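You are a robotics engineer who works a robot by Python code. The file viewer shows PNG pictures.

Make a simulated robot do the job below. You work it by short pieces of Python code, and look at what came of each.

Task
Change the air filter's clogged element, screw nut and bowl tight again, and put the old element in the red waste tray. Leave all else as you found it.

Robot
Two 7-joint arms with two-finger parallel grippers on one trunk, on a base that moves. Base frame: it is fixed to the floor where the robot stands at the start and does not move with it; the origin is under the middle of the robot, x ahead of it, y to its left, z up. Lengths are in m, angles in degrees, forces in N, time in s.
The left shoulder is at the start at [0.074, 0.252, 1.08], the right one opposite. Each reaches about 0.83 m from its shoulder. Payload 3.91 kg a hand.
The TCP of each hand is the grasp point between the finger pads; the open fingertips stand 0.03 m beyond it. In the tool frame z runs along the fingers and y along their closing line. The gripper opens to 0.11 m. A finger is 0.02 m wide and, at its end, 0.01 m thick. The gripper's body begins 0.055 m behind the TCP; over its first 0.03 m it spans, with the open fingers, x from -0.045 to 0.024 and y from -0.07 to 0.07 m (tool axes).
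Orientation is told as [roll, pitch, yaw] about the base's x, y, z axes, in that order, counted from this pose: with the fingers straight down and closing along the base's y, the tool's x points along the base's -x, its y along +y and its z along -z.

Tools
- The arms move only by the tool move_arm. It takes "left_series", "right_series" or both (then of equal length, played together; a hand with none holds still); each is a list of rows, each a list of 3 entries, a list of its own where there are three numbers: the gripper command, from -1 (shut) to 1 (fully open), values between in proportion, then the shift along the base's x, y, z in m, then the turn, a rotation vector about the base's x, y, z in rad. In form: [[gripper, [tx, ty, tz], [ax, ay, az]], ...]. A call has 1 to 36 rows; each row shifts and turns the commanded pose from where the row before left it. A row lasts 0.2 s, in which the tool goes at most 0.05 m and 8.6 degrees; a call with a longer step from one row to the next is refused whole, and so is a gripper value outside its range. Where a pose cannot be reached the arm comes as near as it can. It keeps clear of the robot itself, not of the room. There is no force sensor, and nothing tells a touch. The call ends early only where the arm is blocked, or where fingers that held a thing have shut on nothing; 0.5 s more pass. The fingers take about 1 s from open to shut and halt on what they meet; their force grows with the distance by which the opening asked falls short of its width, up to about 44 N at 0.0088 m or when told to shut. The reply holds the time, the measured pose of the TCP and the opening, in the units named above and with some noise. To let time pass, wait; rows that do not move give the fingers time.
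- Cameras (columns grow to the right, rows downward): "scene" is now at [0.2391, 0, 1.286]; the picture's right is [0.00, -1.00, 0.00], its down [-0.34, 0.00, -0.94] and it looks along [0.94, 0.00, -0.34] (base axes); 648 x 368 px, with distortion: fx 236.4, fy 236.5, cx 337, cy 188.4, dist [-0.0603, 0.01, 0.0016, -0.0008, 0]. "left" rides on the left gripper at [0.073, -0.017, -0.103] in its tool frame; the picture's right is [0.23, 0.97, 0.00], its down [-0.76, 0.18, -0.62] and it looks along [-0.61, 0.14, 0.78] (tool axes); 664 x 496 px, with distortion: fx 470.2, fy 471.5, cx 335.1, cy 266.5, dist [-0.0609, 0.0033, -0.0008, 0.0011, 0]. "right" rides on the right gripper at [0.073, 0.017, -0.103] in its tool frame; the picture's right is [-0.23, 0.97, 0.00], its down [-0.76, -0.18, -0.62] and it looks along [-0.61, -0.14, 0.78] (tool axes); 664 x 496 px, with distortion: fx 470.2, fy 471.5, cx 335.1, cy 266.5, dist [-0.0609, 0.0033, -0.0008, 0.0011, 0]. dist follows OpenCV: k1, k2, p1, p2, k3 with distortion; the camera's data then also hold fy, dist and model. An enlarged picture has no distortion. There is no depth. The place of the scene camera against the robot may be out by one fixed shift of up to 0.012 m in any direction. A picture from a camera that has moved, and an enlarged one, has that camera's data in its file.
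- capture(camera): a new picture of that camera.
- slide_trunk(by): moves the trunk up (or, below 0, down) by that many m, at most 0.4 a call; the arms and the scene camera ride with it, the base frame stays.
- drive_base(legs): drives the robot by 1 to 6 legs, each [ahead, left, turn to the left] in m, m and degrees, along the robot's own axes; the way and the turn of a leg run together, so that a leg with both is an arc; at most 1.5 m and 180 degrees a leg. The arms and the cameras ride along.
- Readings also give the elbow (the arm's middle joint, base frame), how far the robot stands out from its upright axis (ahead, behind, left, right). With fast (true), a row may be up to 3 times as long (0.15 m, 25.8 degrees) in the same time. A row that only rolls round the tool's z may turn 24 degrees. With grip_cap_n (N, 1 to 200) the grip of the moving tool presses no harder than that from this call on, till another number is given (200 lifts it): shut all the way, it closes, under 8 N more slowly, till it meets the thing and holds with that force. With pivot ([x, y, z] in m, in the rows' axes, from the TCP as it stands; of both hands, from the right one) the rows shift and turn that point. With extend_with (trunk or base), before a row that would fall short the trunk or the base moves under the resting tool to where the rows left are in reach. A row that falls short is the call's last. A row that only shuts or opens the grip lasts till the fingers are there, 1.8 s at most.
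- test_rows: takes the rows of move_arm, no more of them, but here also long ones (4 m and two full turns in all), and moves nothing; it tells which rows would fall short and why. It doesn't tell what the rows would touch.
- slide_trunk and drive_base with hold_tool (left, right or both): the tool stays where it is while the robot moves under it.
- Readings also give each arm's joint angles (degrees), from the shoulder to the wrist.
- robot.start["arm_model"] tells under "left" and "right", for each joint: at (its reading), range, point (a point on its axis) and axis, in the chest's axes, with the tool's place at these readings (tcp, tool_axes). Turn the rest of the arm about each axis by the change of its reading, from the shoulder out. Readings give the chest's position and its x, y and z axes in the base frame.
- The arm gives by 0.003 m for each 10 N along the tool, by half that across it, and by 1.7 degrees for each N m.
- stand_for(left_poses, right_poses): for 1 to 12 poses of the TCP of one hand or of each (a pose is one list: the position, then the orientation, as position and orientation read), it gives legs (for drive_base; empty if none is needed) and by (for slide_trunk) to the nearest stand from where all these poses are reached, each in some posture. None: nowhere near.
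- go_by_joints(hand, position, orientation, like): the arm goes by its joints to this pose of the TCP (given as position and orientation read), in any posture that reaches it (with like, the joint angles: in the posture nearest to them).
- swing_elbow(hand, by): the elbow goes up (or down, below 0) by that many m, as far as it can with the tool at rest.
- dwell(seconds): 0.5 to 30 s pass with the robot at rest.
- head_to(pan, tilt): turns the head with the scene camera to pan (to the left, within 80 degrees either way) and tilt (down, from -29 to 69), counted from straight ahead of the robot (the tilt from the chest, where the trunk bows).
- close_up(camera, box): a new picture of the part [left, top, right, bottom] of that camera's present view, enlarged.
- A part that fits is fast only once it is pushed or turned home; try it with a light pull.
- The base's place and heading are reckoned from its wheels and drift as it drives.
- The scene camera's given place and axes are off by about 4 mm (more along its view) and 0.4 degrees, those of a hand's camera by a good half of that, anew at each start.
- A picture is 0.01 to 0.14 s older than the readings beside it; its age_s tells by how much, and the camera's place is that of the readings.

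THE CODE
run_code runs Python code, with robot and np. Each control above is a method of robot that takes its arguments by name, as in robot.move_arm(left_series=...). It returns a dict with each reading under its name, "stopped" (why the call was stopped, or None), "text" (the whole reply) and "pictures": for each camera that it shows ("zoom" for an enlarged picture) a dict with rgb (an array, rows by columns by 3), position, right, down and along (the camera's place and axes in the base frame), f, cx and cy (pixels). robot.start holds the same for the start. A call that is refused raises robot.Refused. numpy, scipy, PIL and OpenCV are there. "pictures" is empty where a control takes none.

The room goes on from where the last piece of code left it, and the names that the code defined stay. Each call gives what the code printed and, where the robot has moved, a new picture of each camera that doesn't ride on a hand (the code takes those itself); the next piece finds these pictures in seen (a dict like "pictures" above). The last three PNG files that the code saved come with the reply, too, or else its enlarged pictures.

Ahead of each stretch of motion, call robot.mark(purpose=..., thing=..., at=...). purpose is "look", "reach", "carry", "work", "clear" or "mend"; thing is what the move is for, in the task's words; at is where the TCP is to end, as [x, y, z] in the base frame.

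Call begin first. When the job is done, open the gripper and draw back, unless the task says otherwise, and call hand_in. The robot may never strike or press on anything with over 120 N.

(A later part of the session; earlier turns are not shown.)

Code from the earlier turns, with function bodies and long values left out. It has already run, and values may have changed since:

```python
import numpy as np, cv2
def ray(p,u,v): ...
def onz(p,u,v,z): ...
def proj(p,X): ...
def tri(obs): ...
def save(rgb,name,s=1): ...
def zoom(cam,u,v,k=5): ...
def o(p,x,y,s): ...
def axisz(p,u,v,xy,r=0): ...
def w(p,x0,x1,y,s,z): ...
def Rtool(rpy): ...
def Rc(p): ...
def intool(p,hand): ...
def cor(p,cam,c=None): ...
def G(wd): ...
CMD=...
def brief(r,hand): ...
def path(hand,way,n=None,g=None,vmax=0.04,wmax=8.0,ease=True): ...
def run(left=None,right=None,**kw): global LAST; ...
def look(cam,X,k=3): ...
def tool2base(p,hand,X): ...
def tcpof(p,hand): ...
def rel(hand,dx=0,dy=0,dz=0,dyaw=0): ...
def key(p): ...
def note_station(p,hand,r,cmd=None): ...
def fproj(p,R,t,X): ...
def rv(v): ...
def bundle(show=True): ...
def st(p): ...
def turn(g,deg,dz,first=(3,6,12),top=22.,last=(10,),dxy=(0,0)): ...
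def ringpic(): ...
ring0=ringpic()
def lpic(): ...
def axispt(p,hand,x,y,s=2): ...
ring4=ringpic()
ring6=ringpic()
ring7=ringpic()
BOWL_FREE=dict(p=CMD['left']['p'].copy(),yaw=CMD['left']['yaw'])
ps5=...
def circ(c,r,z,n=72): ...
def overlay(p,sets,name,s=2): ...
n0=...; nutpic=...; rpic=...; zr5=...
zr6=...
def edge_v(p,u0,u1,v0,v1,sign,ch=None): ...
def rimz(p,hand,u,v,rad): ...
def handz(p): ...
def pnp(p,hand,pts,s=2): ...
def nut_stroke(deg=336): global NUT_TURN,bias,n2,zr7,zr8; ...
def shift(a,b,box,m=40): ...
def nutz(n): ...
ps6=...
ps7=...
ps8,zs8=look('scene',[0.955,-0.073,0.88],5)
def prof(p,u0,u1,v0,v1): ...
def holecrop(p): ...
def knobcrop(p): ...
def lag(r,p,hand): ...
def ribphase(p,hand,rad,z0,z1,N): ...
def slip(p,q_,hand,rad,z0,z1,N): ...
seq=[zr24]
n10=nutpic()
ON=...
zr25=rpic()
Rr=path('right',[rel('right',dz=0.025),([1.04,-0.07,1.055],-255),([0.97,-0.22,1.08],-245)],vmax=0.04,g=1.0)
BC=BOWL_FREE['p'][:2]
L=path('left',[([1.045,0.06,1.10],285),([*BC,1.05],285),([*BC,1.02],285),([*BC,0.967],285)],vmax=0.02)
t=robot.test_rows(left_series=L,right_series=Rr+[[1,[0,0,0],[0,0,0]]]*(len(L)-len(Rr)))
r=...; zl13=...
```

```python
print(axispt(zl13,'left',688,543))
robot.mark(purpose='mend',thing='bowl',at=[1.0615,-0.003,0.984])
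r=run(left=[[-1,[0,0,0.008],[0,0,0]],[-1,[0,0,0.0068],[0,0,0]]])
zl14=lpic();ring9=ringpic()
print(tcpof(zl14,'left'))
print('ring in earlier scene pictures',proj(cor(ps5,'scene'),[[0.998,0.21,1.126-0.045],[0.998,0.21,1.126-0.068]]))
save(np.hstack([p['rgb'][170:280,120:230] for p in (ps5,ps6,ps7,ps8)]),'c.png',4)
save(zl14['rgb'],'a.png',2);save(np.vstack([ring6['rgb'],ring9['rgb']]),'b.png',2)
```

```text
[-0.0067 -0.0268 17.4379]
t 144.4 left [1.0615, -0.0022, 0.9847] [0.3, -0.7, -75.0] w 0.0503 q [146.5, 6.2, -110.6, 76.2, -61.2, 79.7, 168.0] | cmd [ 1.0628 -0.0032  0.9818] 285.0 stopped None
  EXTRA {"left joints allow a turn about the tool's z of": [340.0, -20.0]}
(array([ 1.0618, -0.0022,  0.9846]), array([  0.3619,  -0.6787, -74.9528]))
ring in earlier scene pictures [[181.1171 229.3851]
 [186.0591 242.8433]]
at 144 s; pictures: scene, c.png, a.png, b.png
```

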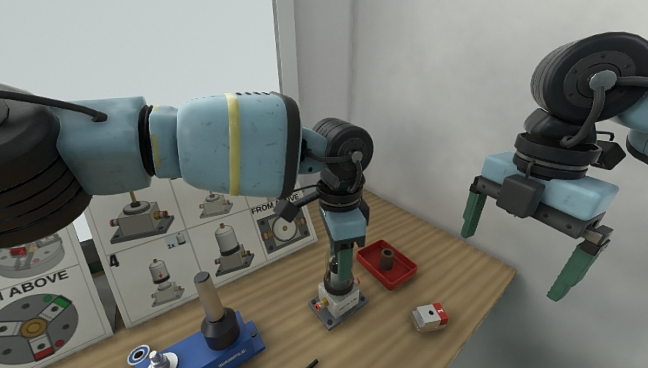

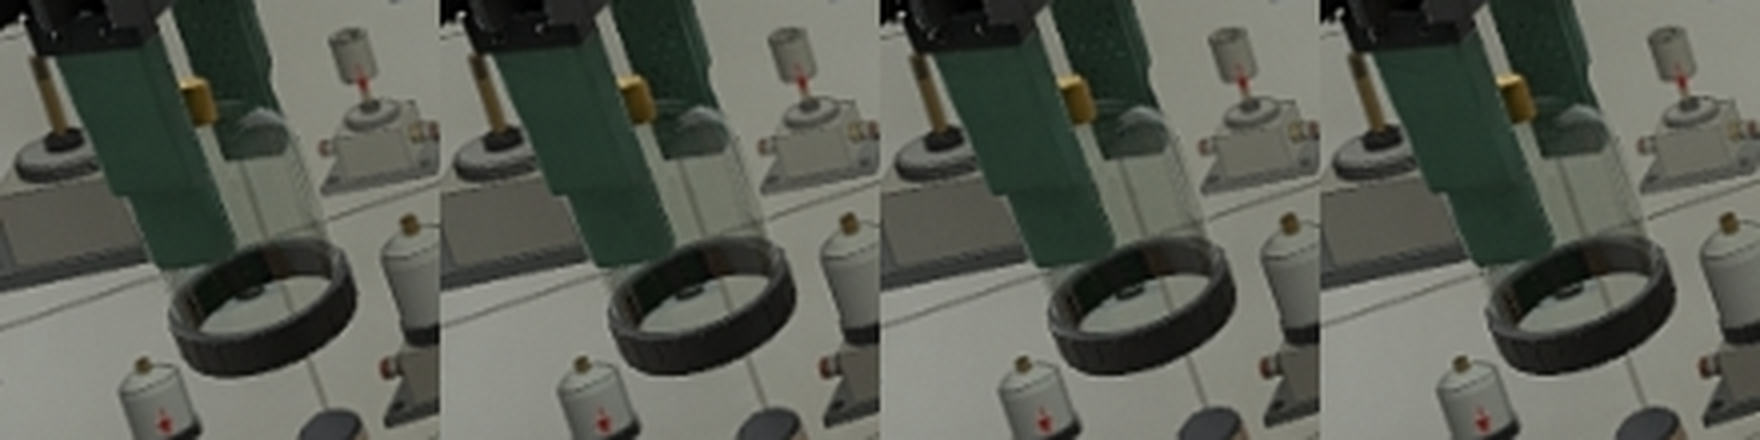

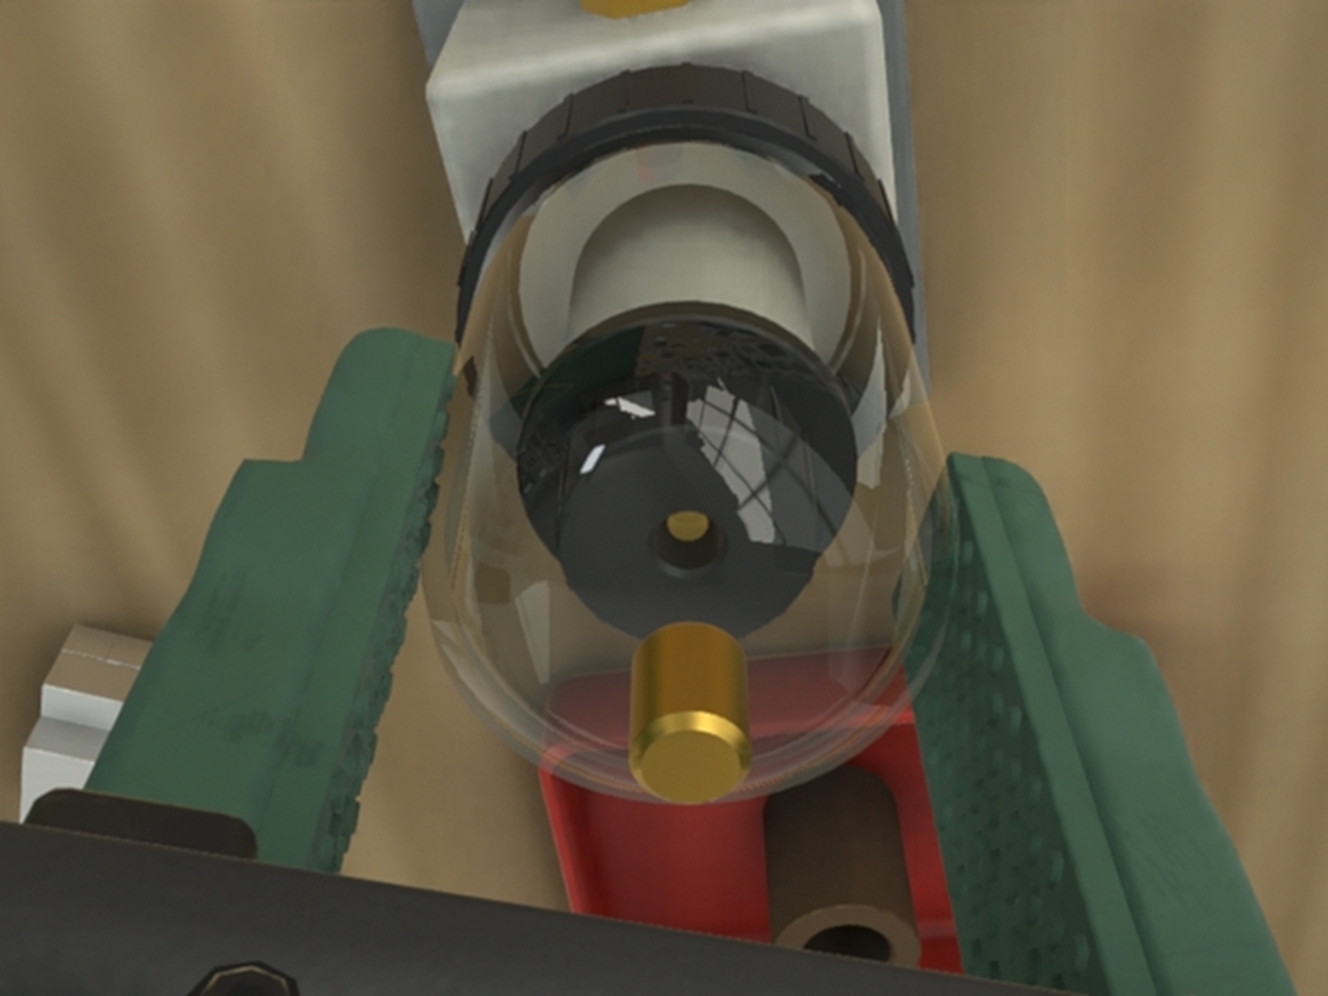

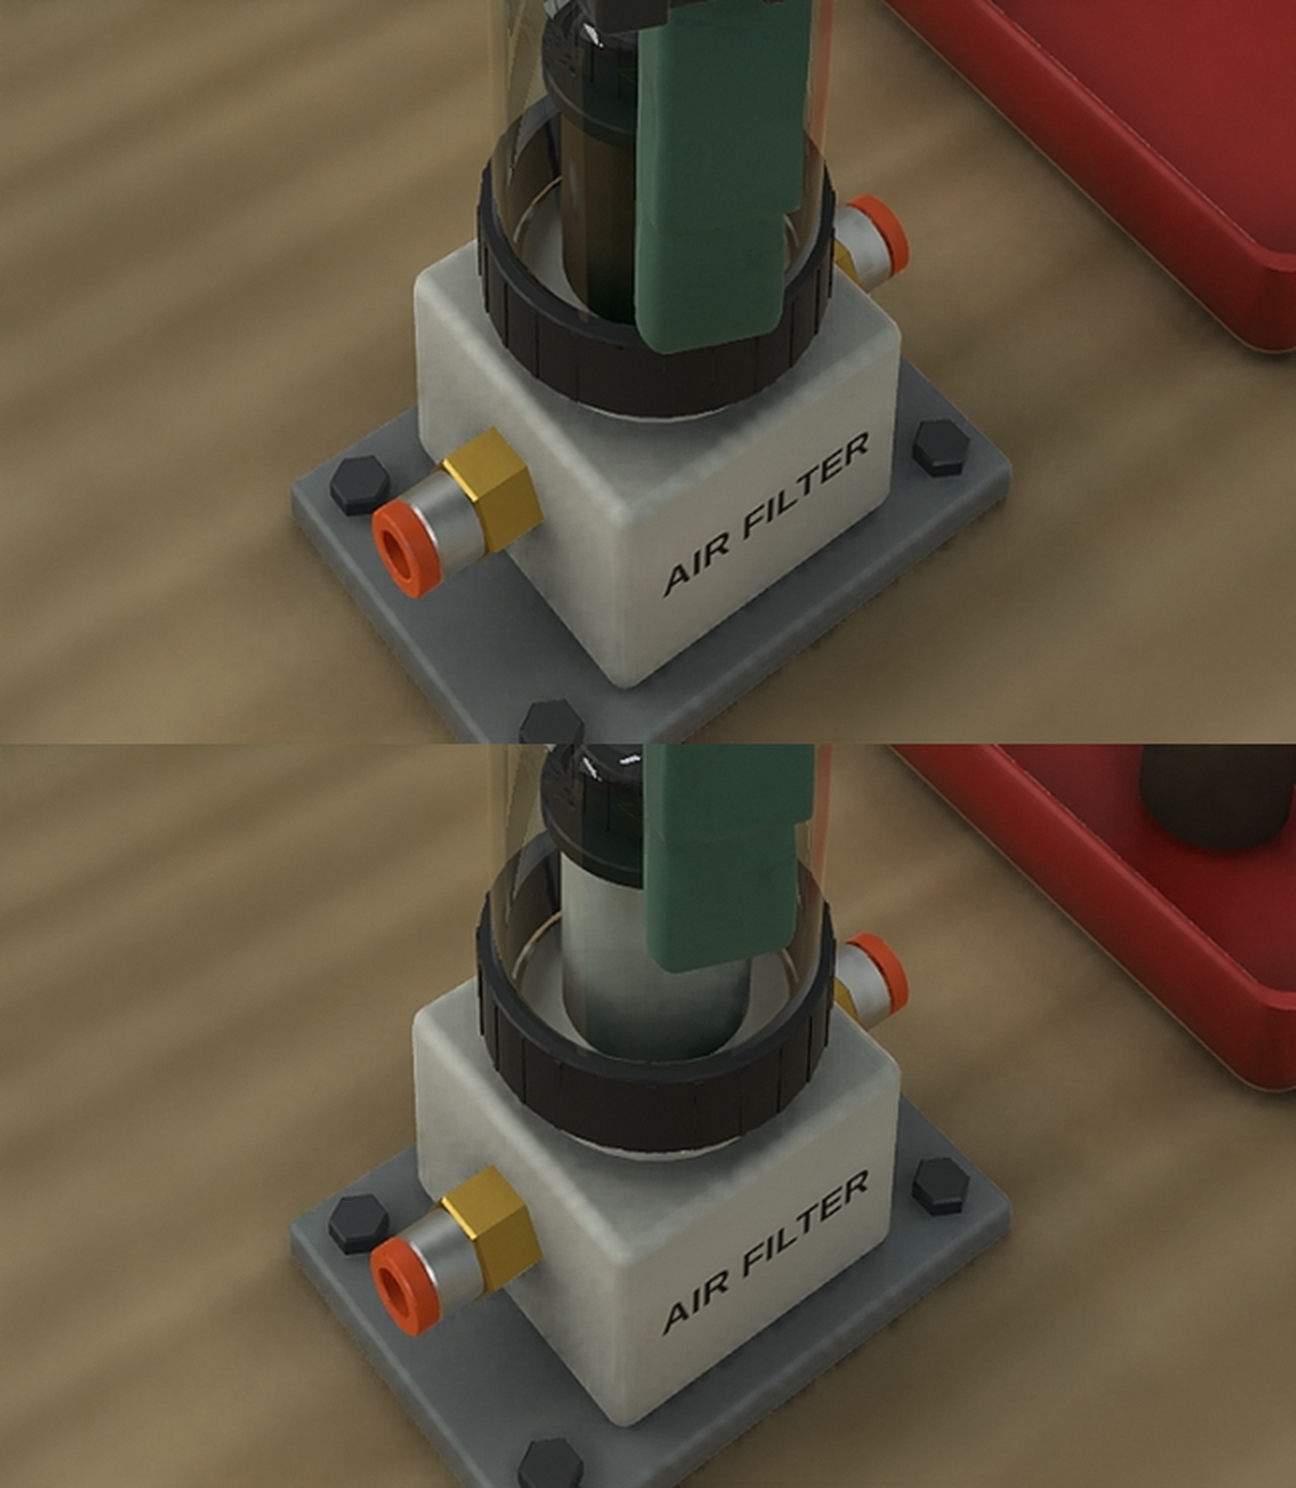

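```python
robot.mark(purpose='work',thing='bowl',at=[1.0615,-0.003,0.953])
r=run(left=turn(-1,-335,-0.0028,first=(4,8,16),top=21,last=(12,6)));BON=335
zl15=lpic();ring10=ringpic()
print(tcpof(zl15,'left'),r['left_elbow'])
save(zl15['rgb'],'a.png',2);save(np.vstack([ring4['rgb'],ring10['rgb']]),'b.png',2)
```

```text
t 148.6 left [1.0616, -0.0033, 0.9831] [0.3, -0.3, -50.3] w 0.0503 q [129.7, 8.3, -86.0, 76.0, -83.4, 96.8, -161.8] | cmd [ 1.0628 -0.0032  0.979 ] -50.0 stopped None
  EXTRA {"left joints allow a turn about the tool's z of": [10.0, -340.0]}
(array([ 1.0612, -0.0036,  0.9829]), array([  0.3082,  -0.3632, -50.2994])) [0.9209, 0.2699, 1.1317]
at 149 s; pictures: scene, a.png, b.png
```

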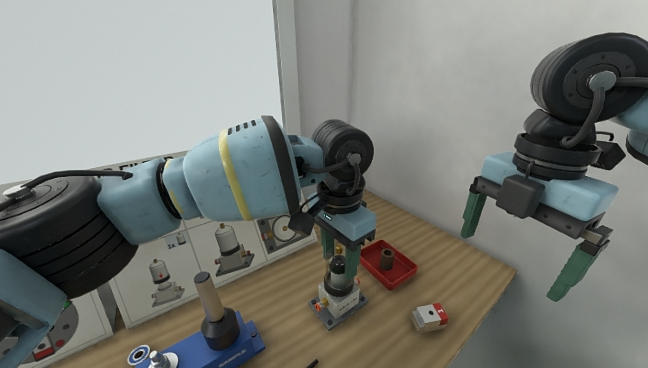

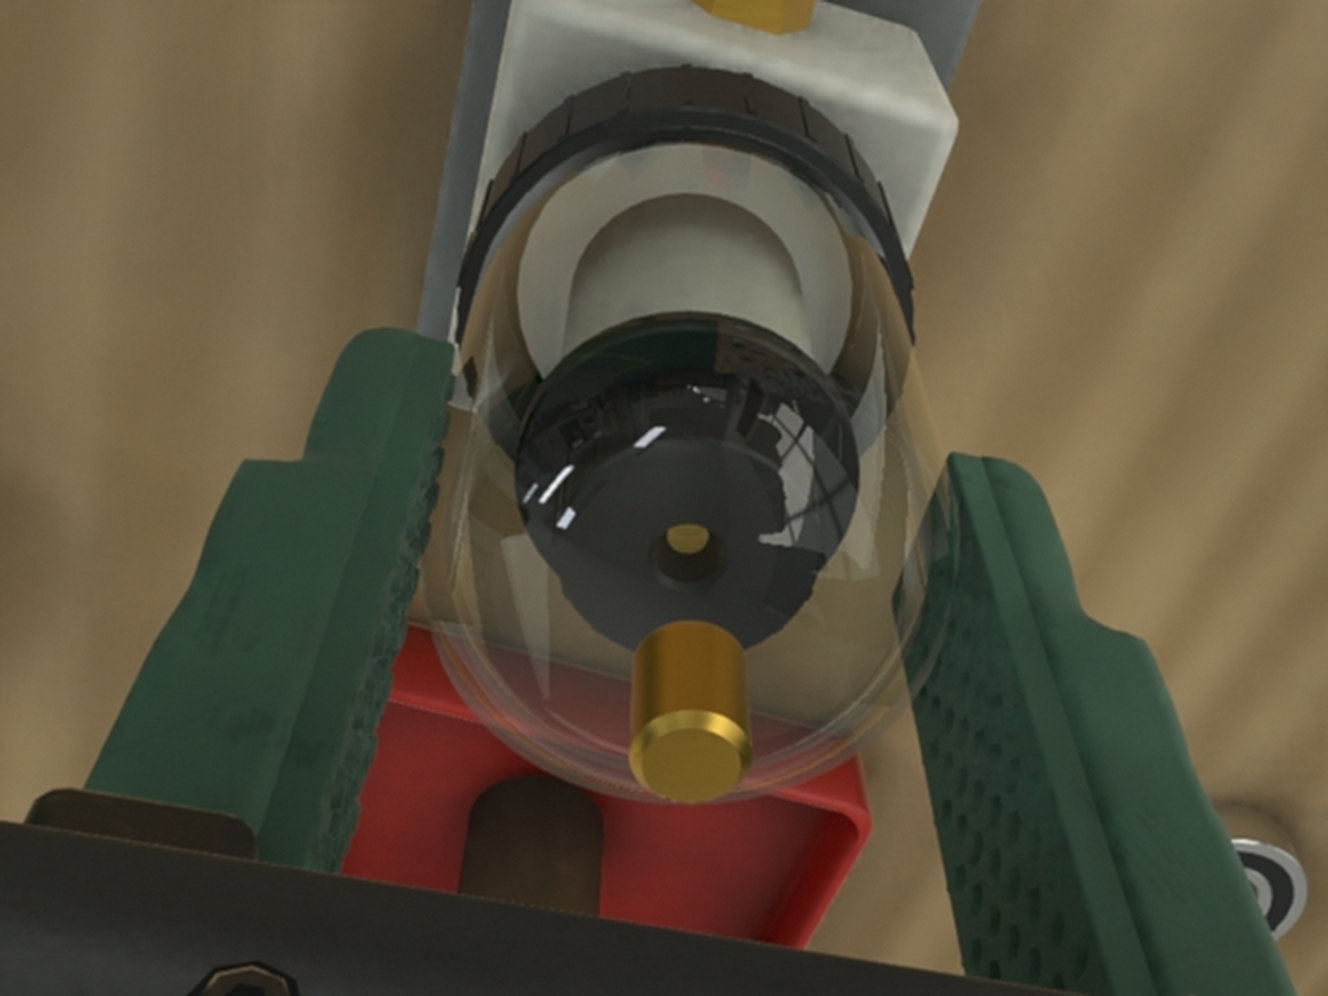

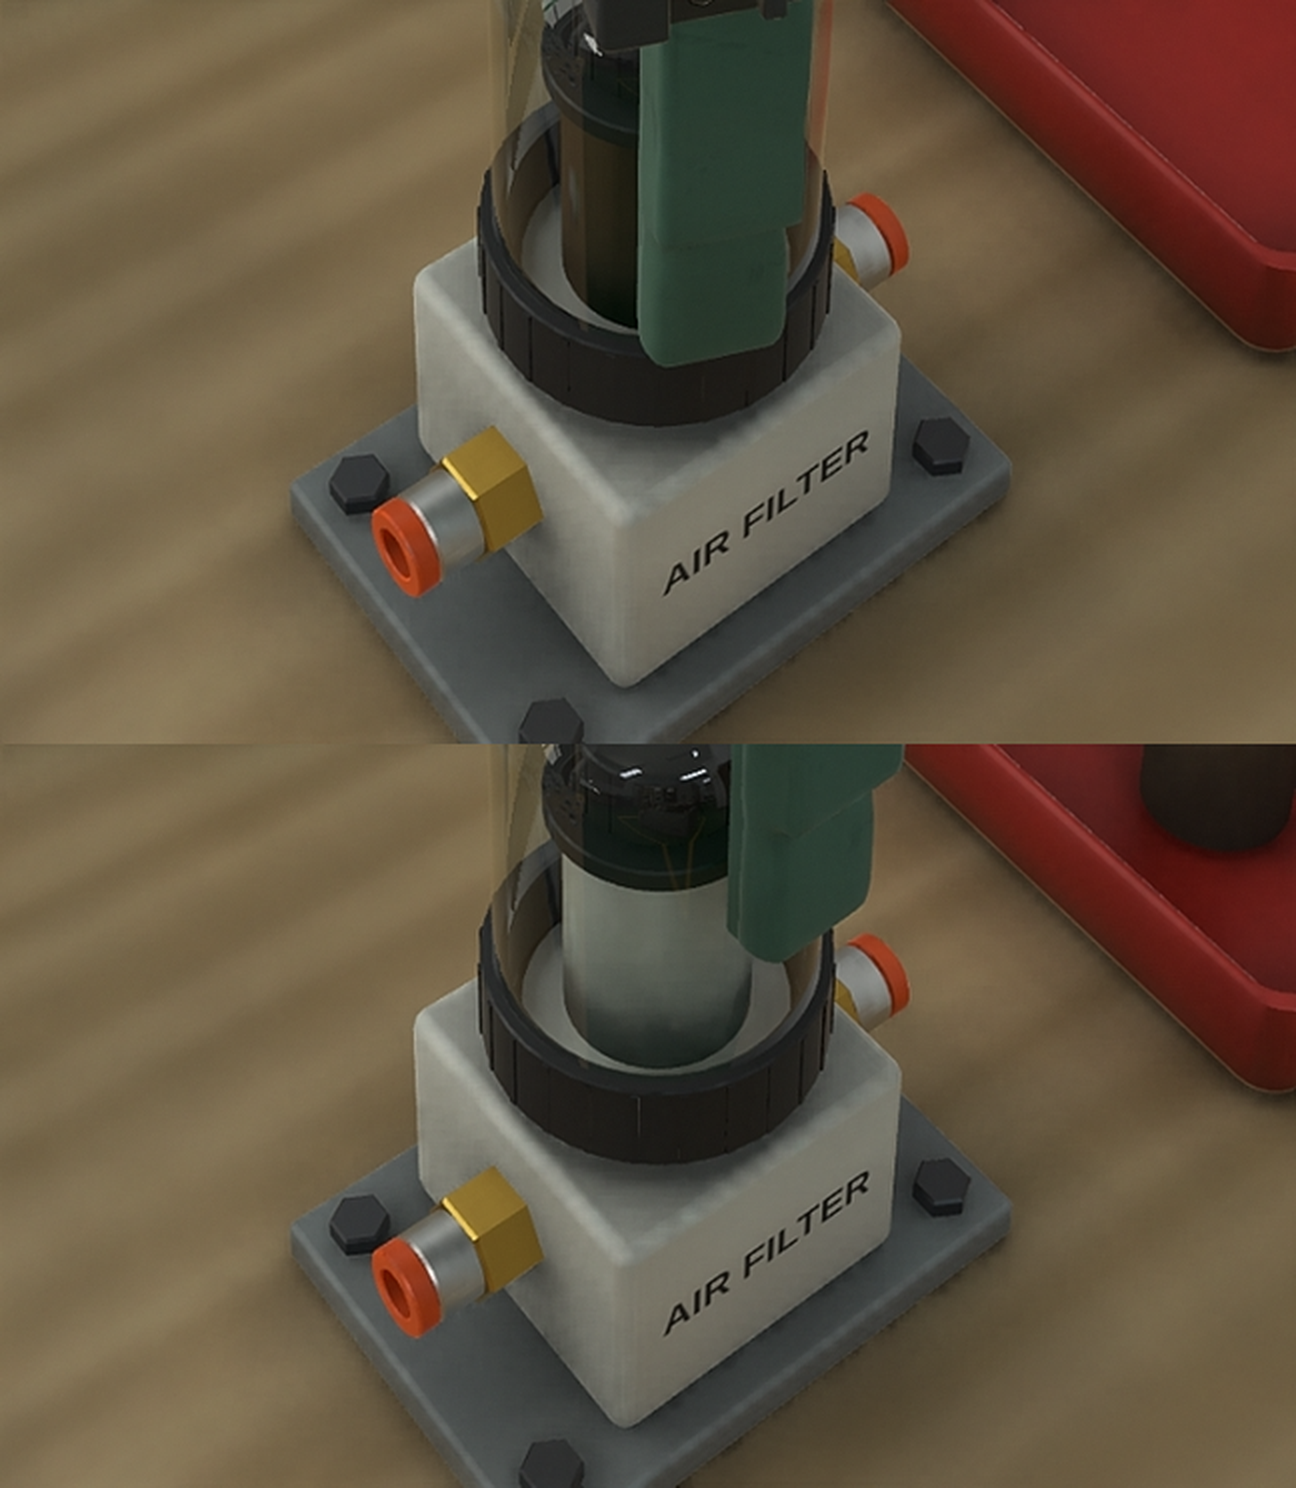

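```python
g=G(0.064)
r=run(left=[[g,[0,0,0],[0,0,0]]]+[[g,[0,0,-0.0208/3],[0,0,np.radians(8)]]]*3+turn(g,335-24,0,first=(16,),top=23.5,last=(12,)))
zl16=lpic();ring11=ringpic()
print(tcpof(zl16,'left'),r['left_elbow'])
save(zl16['rgb'],'a.png',2);save(np.vstack([ring4['rgb'],ring11['rgb']]),'b.png',2)
```

```text
t 153.1 left [1.0608, -0.0029, 0.9605] [0.2, 0.1, -75.2] w 0.0643 q [140.9, 6.8, -107.1, 76.7, -67.3, 81.3, 170.1] | cmd [ 1.0628 -0.0032  0.9582] 285.0 stopped None
  EXTRA {"left joints allow a turn about the tool's z of": [340.0, -20.0]}
(array([ 1.0614, -0.0028,  0.9612]), array([  0.1083,  -0.0054, -75.0324])) [0.9079, 0.2606, 1.1845]
at 153 s; pictures: scene, a.png, b.png
```

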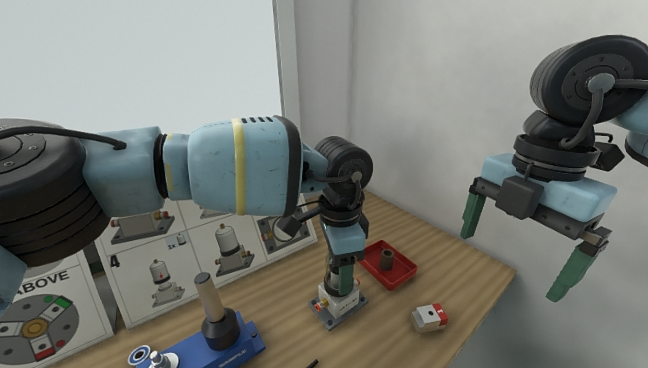

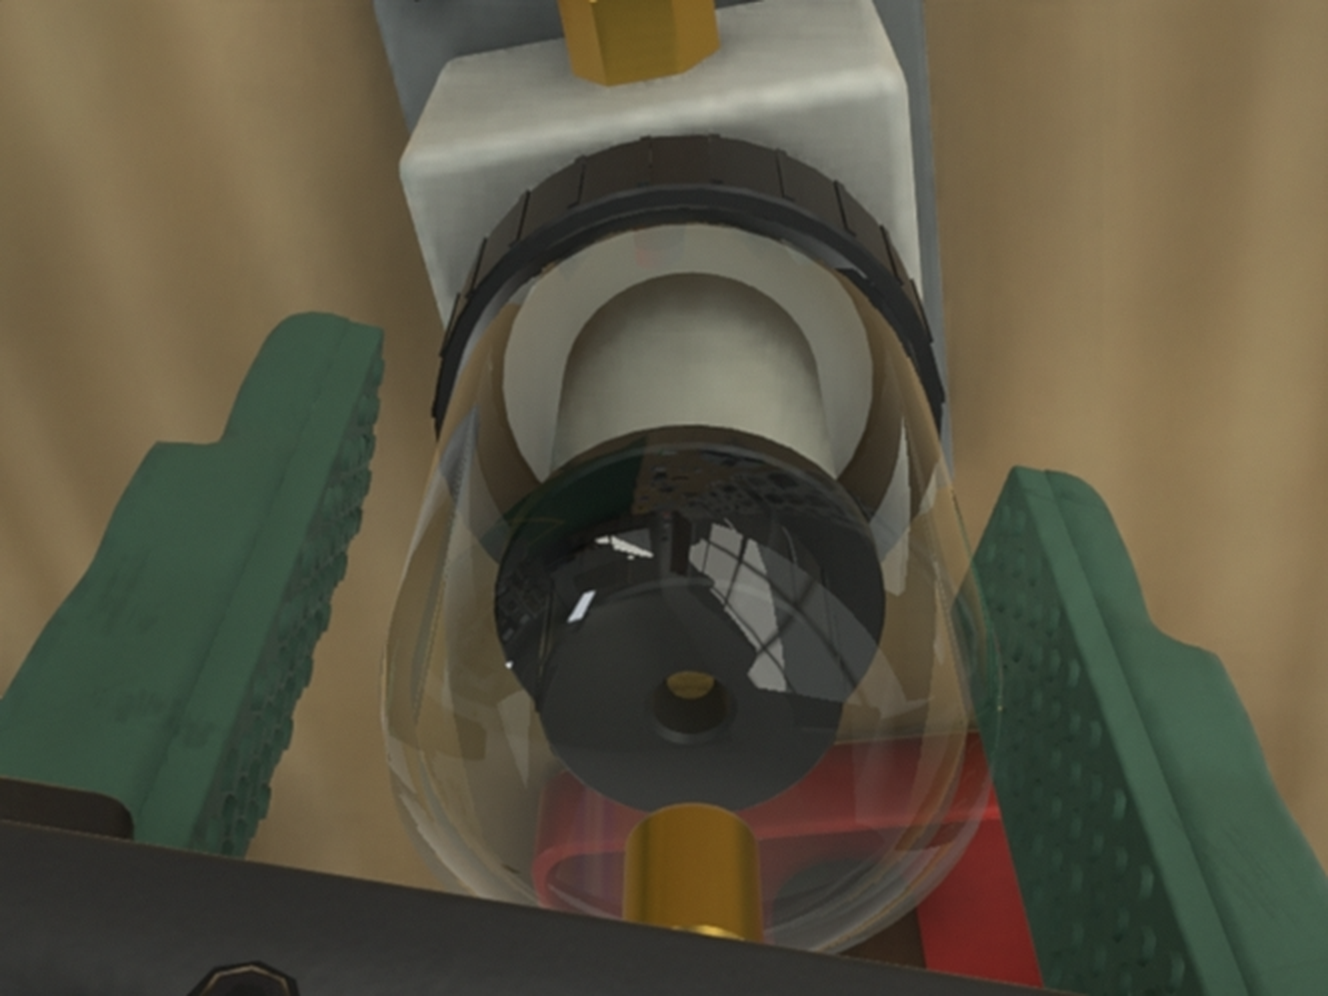

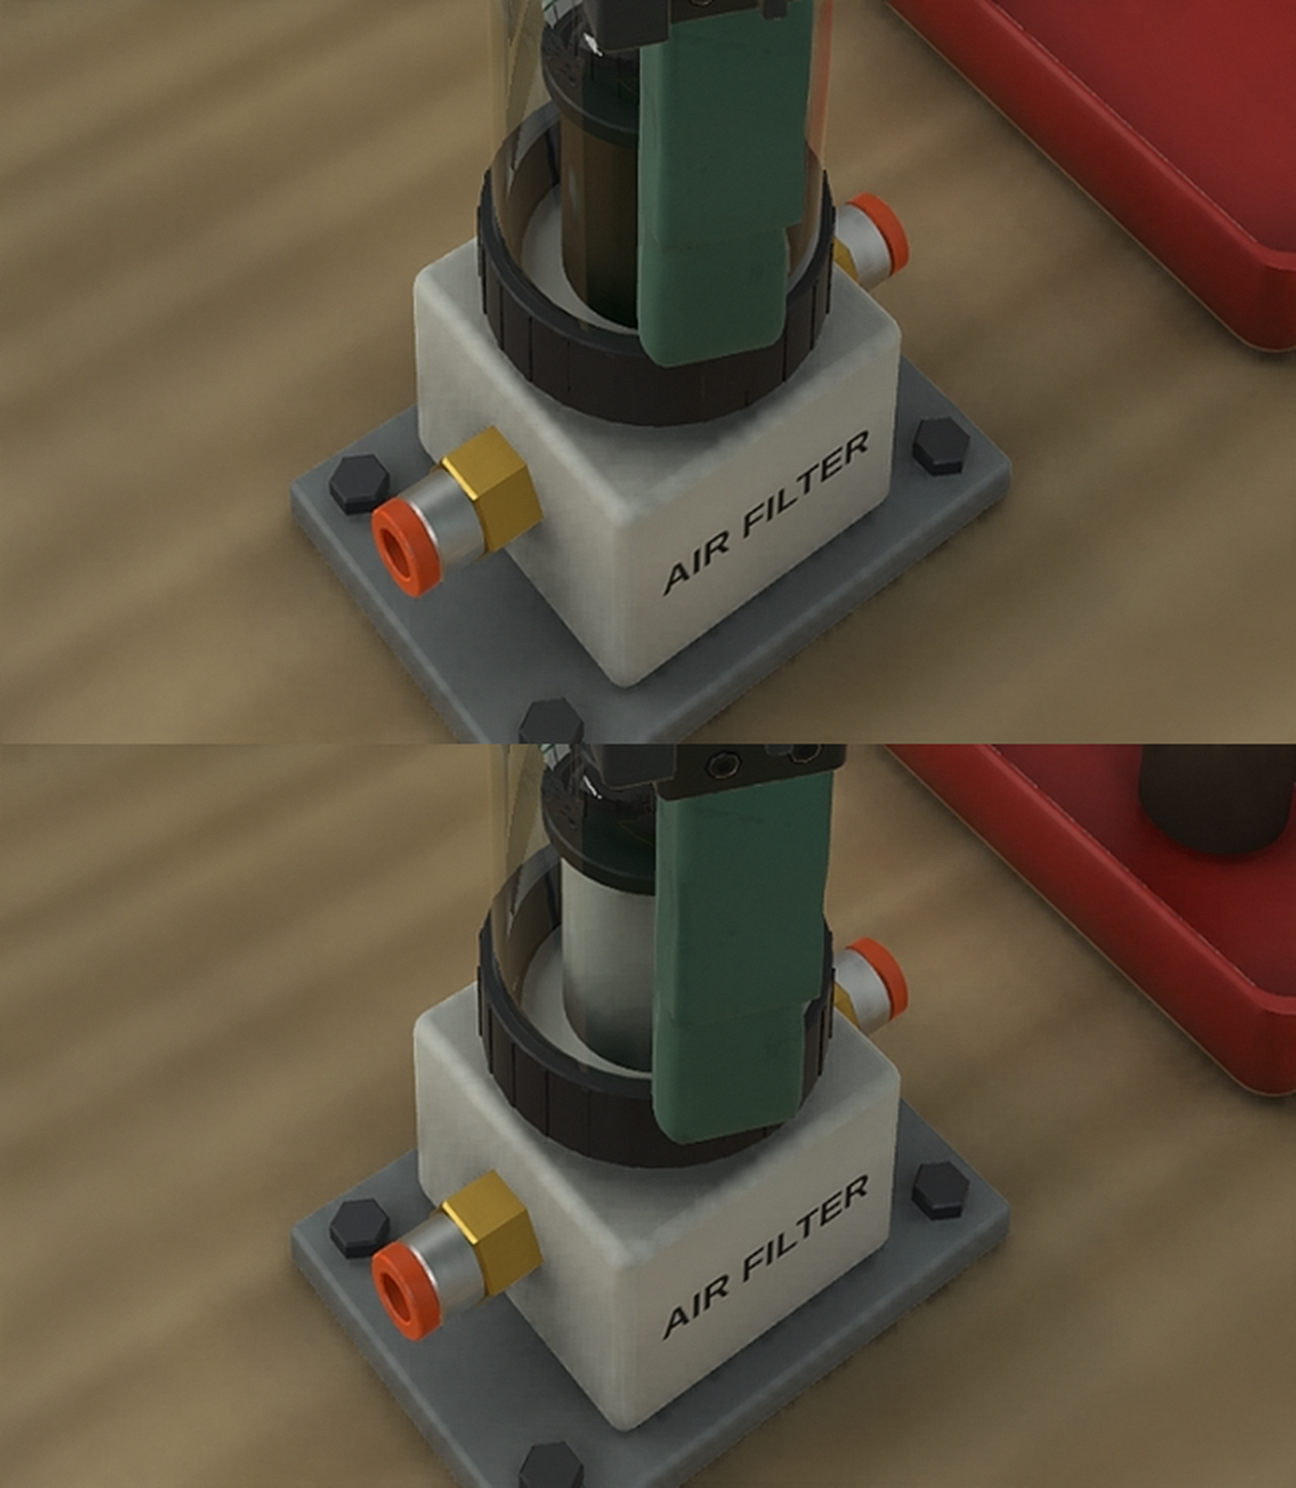

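```python
r=run(left=[[-1,[0,0,0],[0,0,0]]]+turn(-1,-336,-0.0028,first=(8,16),top=22,last=(12,)));BON+=336
if not r['stopped']:
    r=run(left=[[g,[0,0,0],[0,0,0]]]+turn(g,330,0,first=(12,),top=23.5,last=(12,)))
    zl17=lpic();err=(np.array(r['left_position'])+tcpof(zl17,'left')[0])/2-[1.0615,-0.003,0.9578];print('err',err)
    if np.abs(err).max()<0.002:
        r=run(left=[[-1,[0,0,0],[0,0,0]]]+turn(-1,-330,-0.00275,first=(8,16),top=22,last=(12,6)));BON+=330
zl18=lpic();ring12=ringpic()
print(BON,tcpof(zl18,'left'),lag(r,zl18,'left'))
save(zl18['rgb'],'a.png',2);save(np.vstack([ring0['rgb'],ring12['rgb']]),'b.png',2)
```

```text
t 157.4 left [1.0613, -0.0024, 0.9579] [0.1, 0.1, -51.4] w 0.051 q [127.6, 8.5, -87.3, 76.7, -84.7, 95.1, -162.8] | cmd [ 1.0628 -0.0032  0.9554] -51.0 stopped None
  EXTRA {"left joints allow a turn about the tool's z of": [10.0, -340.0]}
t 161.4 left [1.0613, -0.0032, 0.9567] [0.2, 0.0, -80.9] w 0.0648 q [139.9, 7.2, -106.1, 77.1, -68.6, 81.6, 164.8] | cmd [ 1.0628 -0.0032  0.9554] 279.0 stopped None
  EXTRA {"left joints allow a turn about the tool's z of": [340.0, -10.0]}
err [-0.0003  0.0006 -0.0014]
t 165.8 left [1.061, -0.0028, 0.9542] [0.1, 0.1, -51.1] w 0.0512 q [127.2, 8.7, -87.7, 77.1, -85.0, 94.6, -162.4] | cmd [ 1.0628 -0.0032  0.9526] -51.0 stopped None
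  EXTRA {"left joints allow a turn about the tool's z of": [10.0, -340.0]}
1001 (array([ 1.0604, -0.0024,  0.9543]), array([  0.0974,   0.1006, -51.0089])) [-0.1    -0.0089]
at 166 s; pictures: scene, a.png, b.png
```

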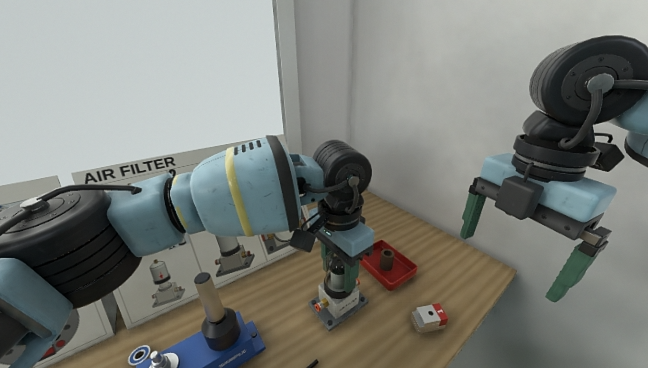

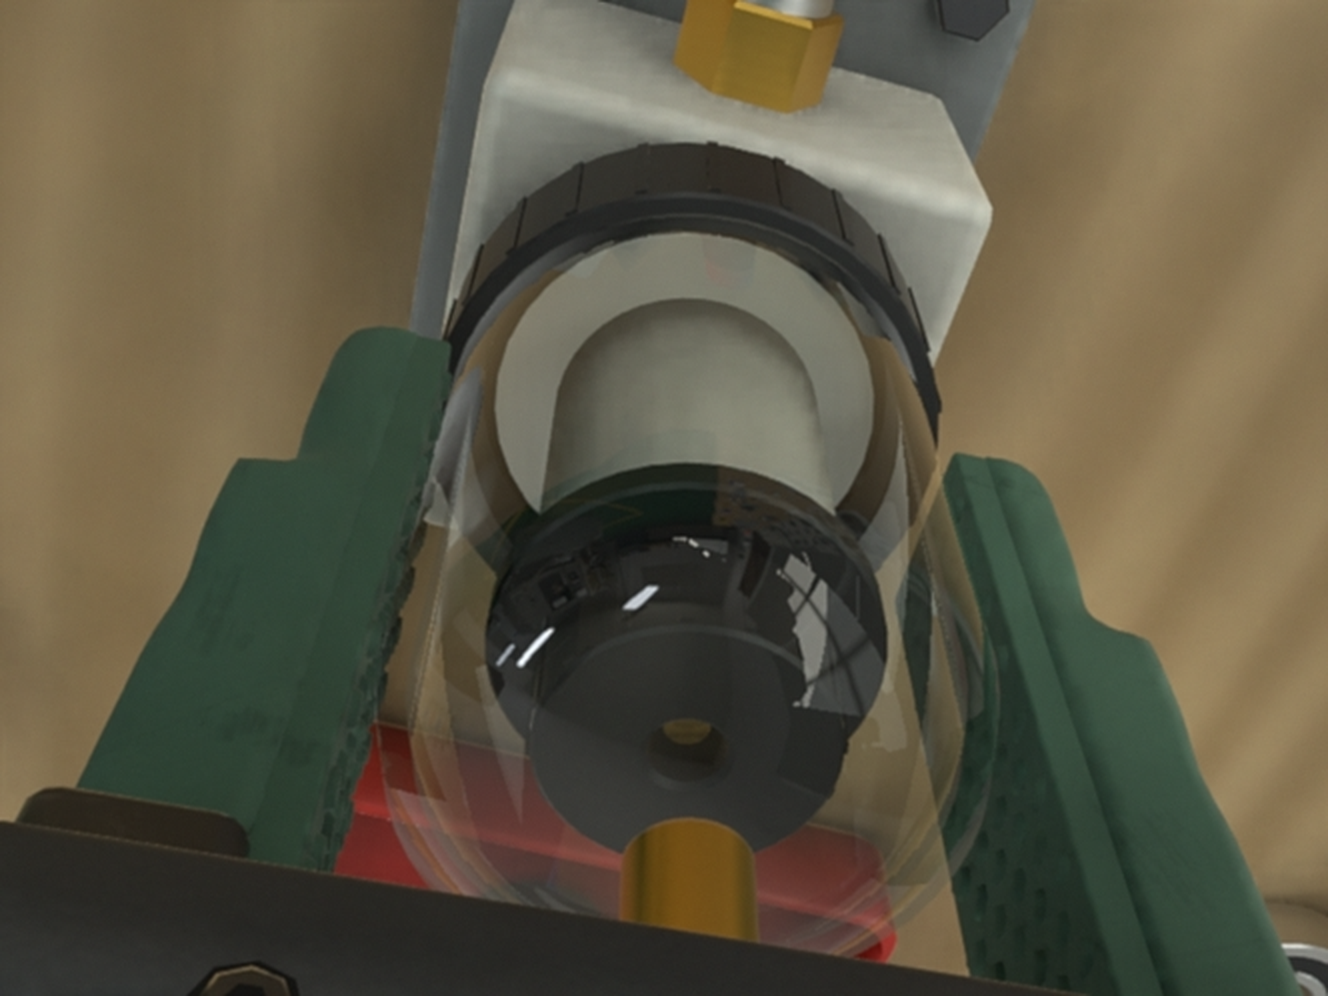

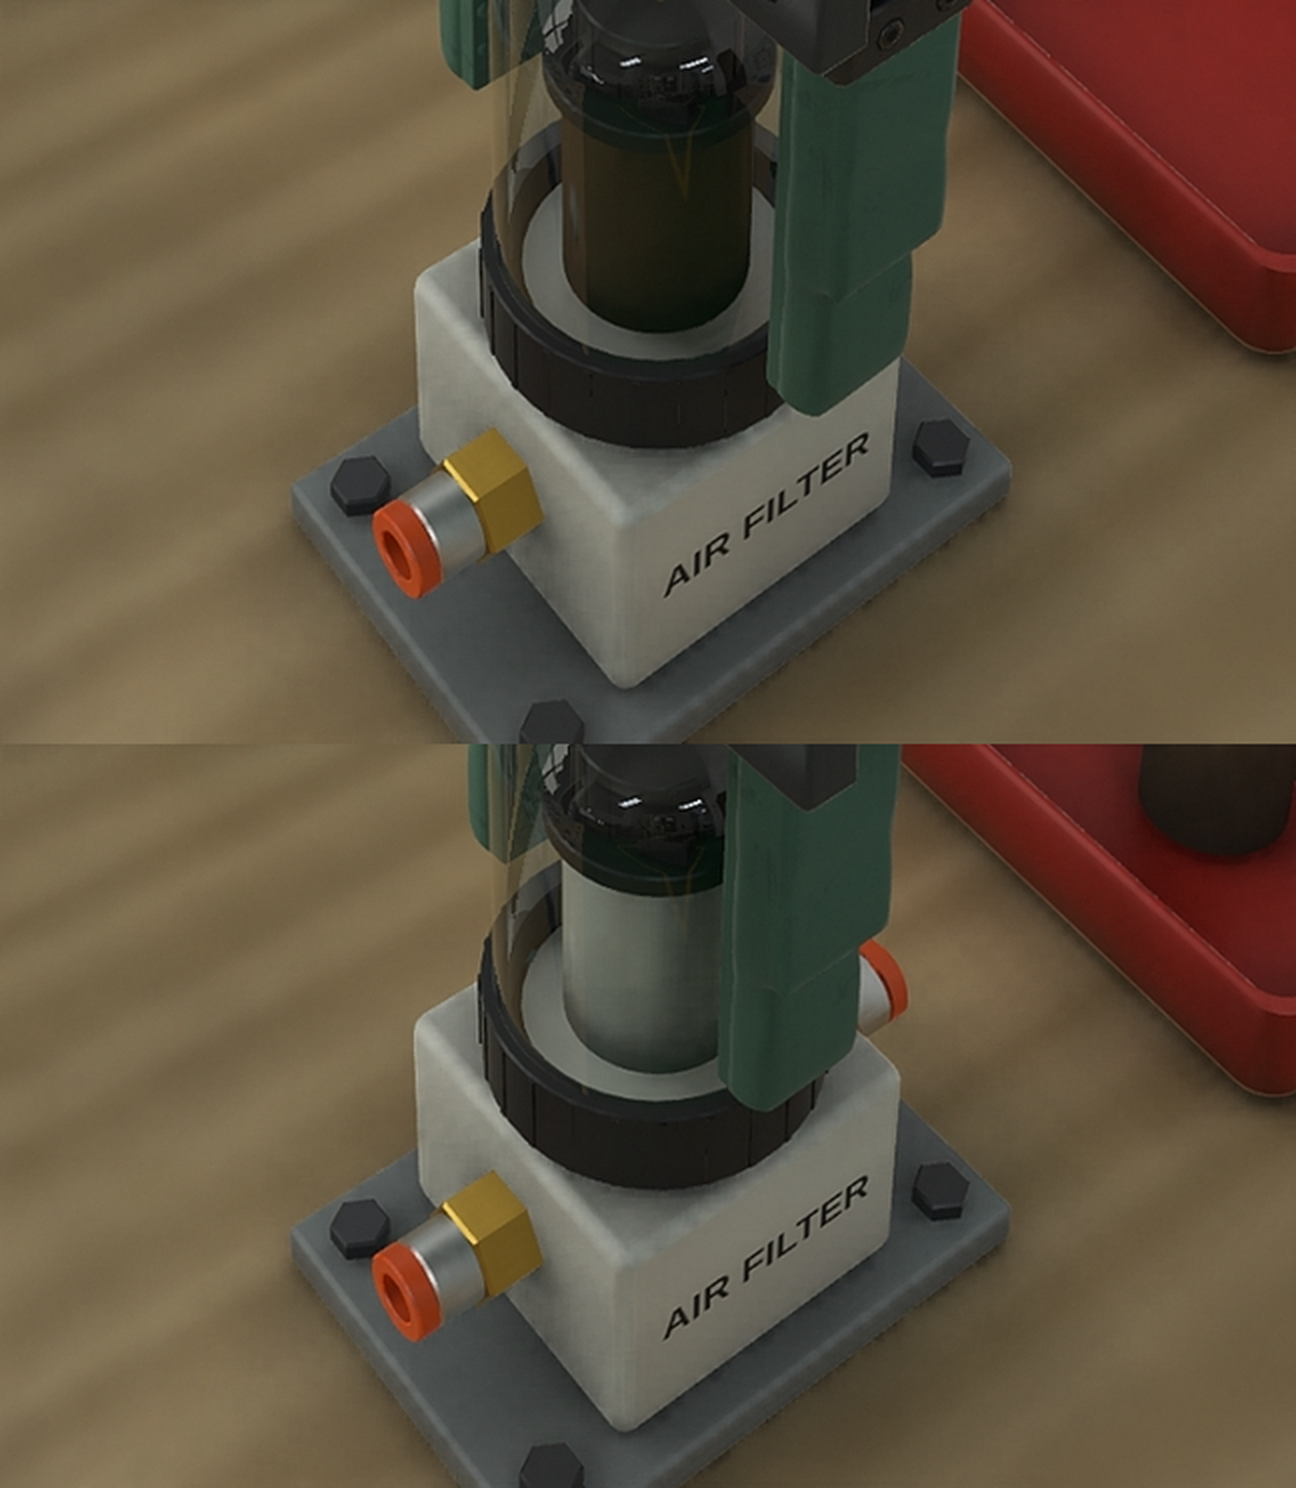

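```python
r=run(left=[[g,[0,0,0],[0,0,0]]]+turn(g,165,0,first=(12,),top=23.5,last=(12,)))
zl19=lpic();print('free lag',lag(r,zl19,'left'))
r=run(left=[[-1,[0,0,0],[0,0,0]]]+turn(-1,-84,-0.0007,first=(8,14),top=16,last=(9,6)));BON+=84
bs=[zl19,lpic()];print(BON,lag(r,bs[-1],'left'),slip(bs[0],bs[1],'left',0.0285,0.039,0.05,24))
for k in range(8):
    r=run(left=[[-1,[0,0,-0.00003],[0,0,np.radians(-3.5)]]]*2);BON+=7
    bs.append(lpic());lg=lag(r,bs[-1],'left');sl=slip(bs[-2],bs[-1],'left',0.0285,0.039,0.05,24);print('BON',BON,'lag',lg,'slip',sl)
    if r['stopped'] or abs(sl)>5.5 or lg.mean()>2.2: break
def ringcrop(p): return (255*(p['rgb'][55:190,210:480]/255.)**0.6).astype(np.uint8)
save(np.vstack([ringcrop(p) for p in bs[-3:]]),'a.png',3)
ring13=ringpic();save(np.vstack([ring0['rgb'],ring13['rgb']]),'b.png',2)
```

```text
t 168.4 left [1.0605, -0.0042, 0.9523] [0.0, 0.1, 113.8] w 0.064 q [131.0, 8.7, -93.5, 77.2, -80.1, 90.2, 2.0] | cmd [ 1.0628 -0.0032  0.9526] 114.0 stopped None
  EXTRA {"left joints allow a turn about the tool's z of": [170.0, -170.0]}
free lag [-0.2    -0.2473]
t 170.8 left [1.0626, -0.0032, 0.9517] [0.0, 0.2, 31.8] w 0.0515 q [128.6, 8.7, -90.0, 76.9, -82.9, 92.8, -79.8] | cmd [ 1.0628 -0.0032  0.9519] 30.0 stopped None
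  EXTRA {"left joints allow a turn about the tool's z of": [90.0, -260.0]}
1085 [1.8    1.7477] -3.75
t 171.6 left [1.0604, -0.0054, 0.9539] [0.0, 0.1, 24.2] w 0.0507 q [128.4, 8.7, -89.7, 77.0, -83.1, 93.0, -87.2] | cmd [ 1.0628 -0.0032  0.9519] 23.0 stopped None
  EXTRA {"left joints allow a turn about the tool's z of": [80.0, -280.0]}
BON 1092 lag [1.2    1.3149] slip -7.5
at 172 s; pictures: scene, a.png, b.png
```

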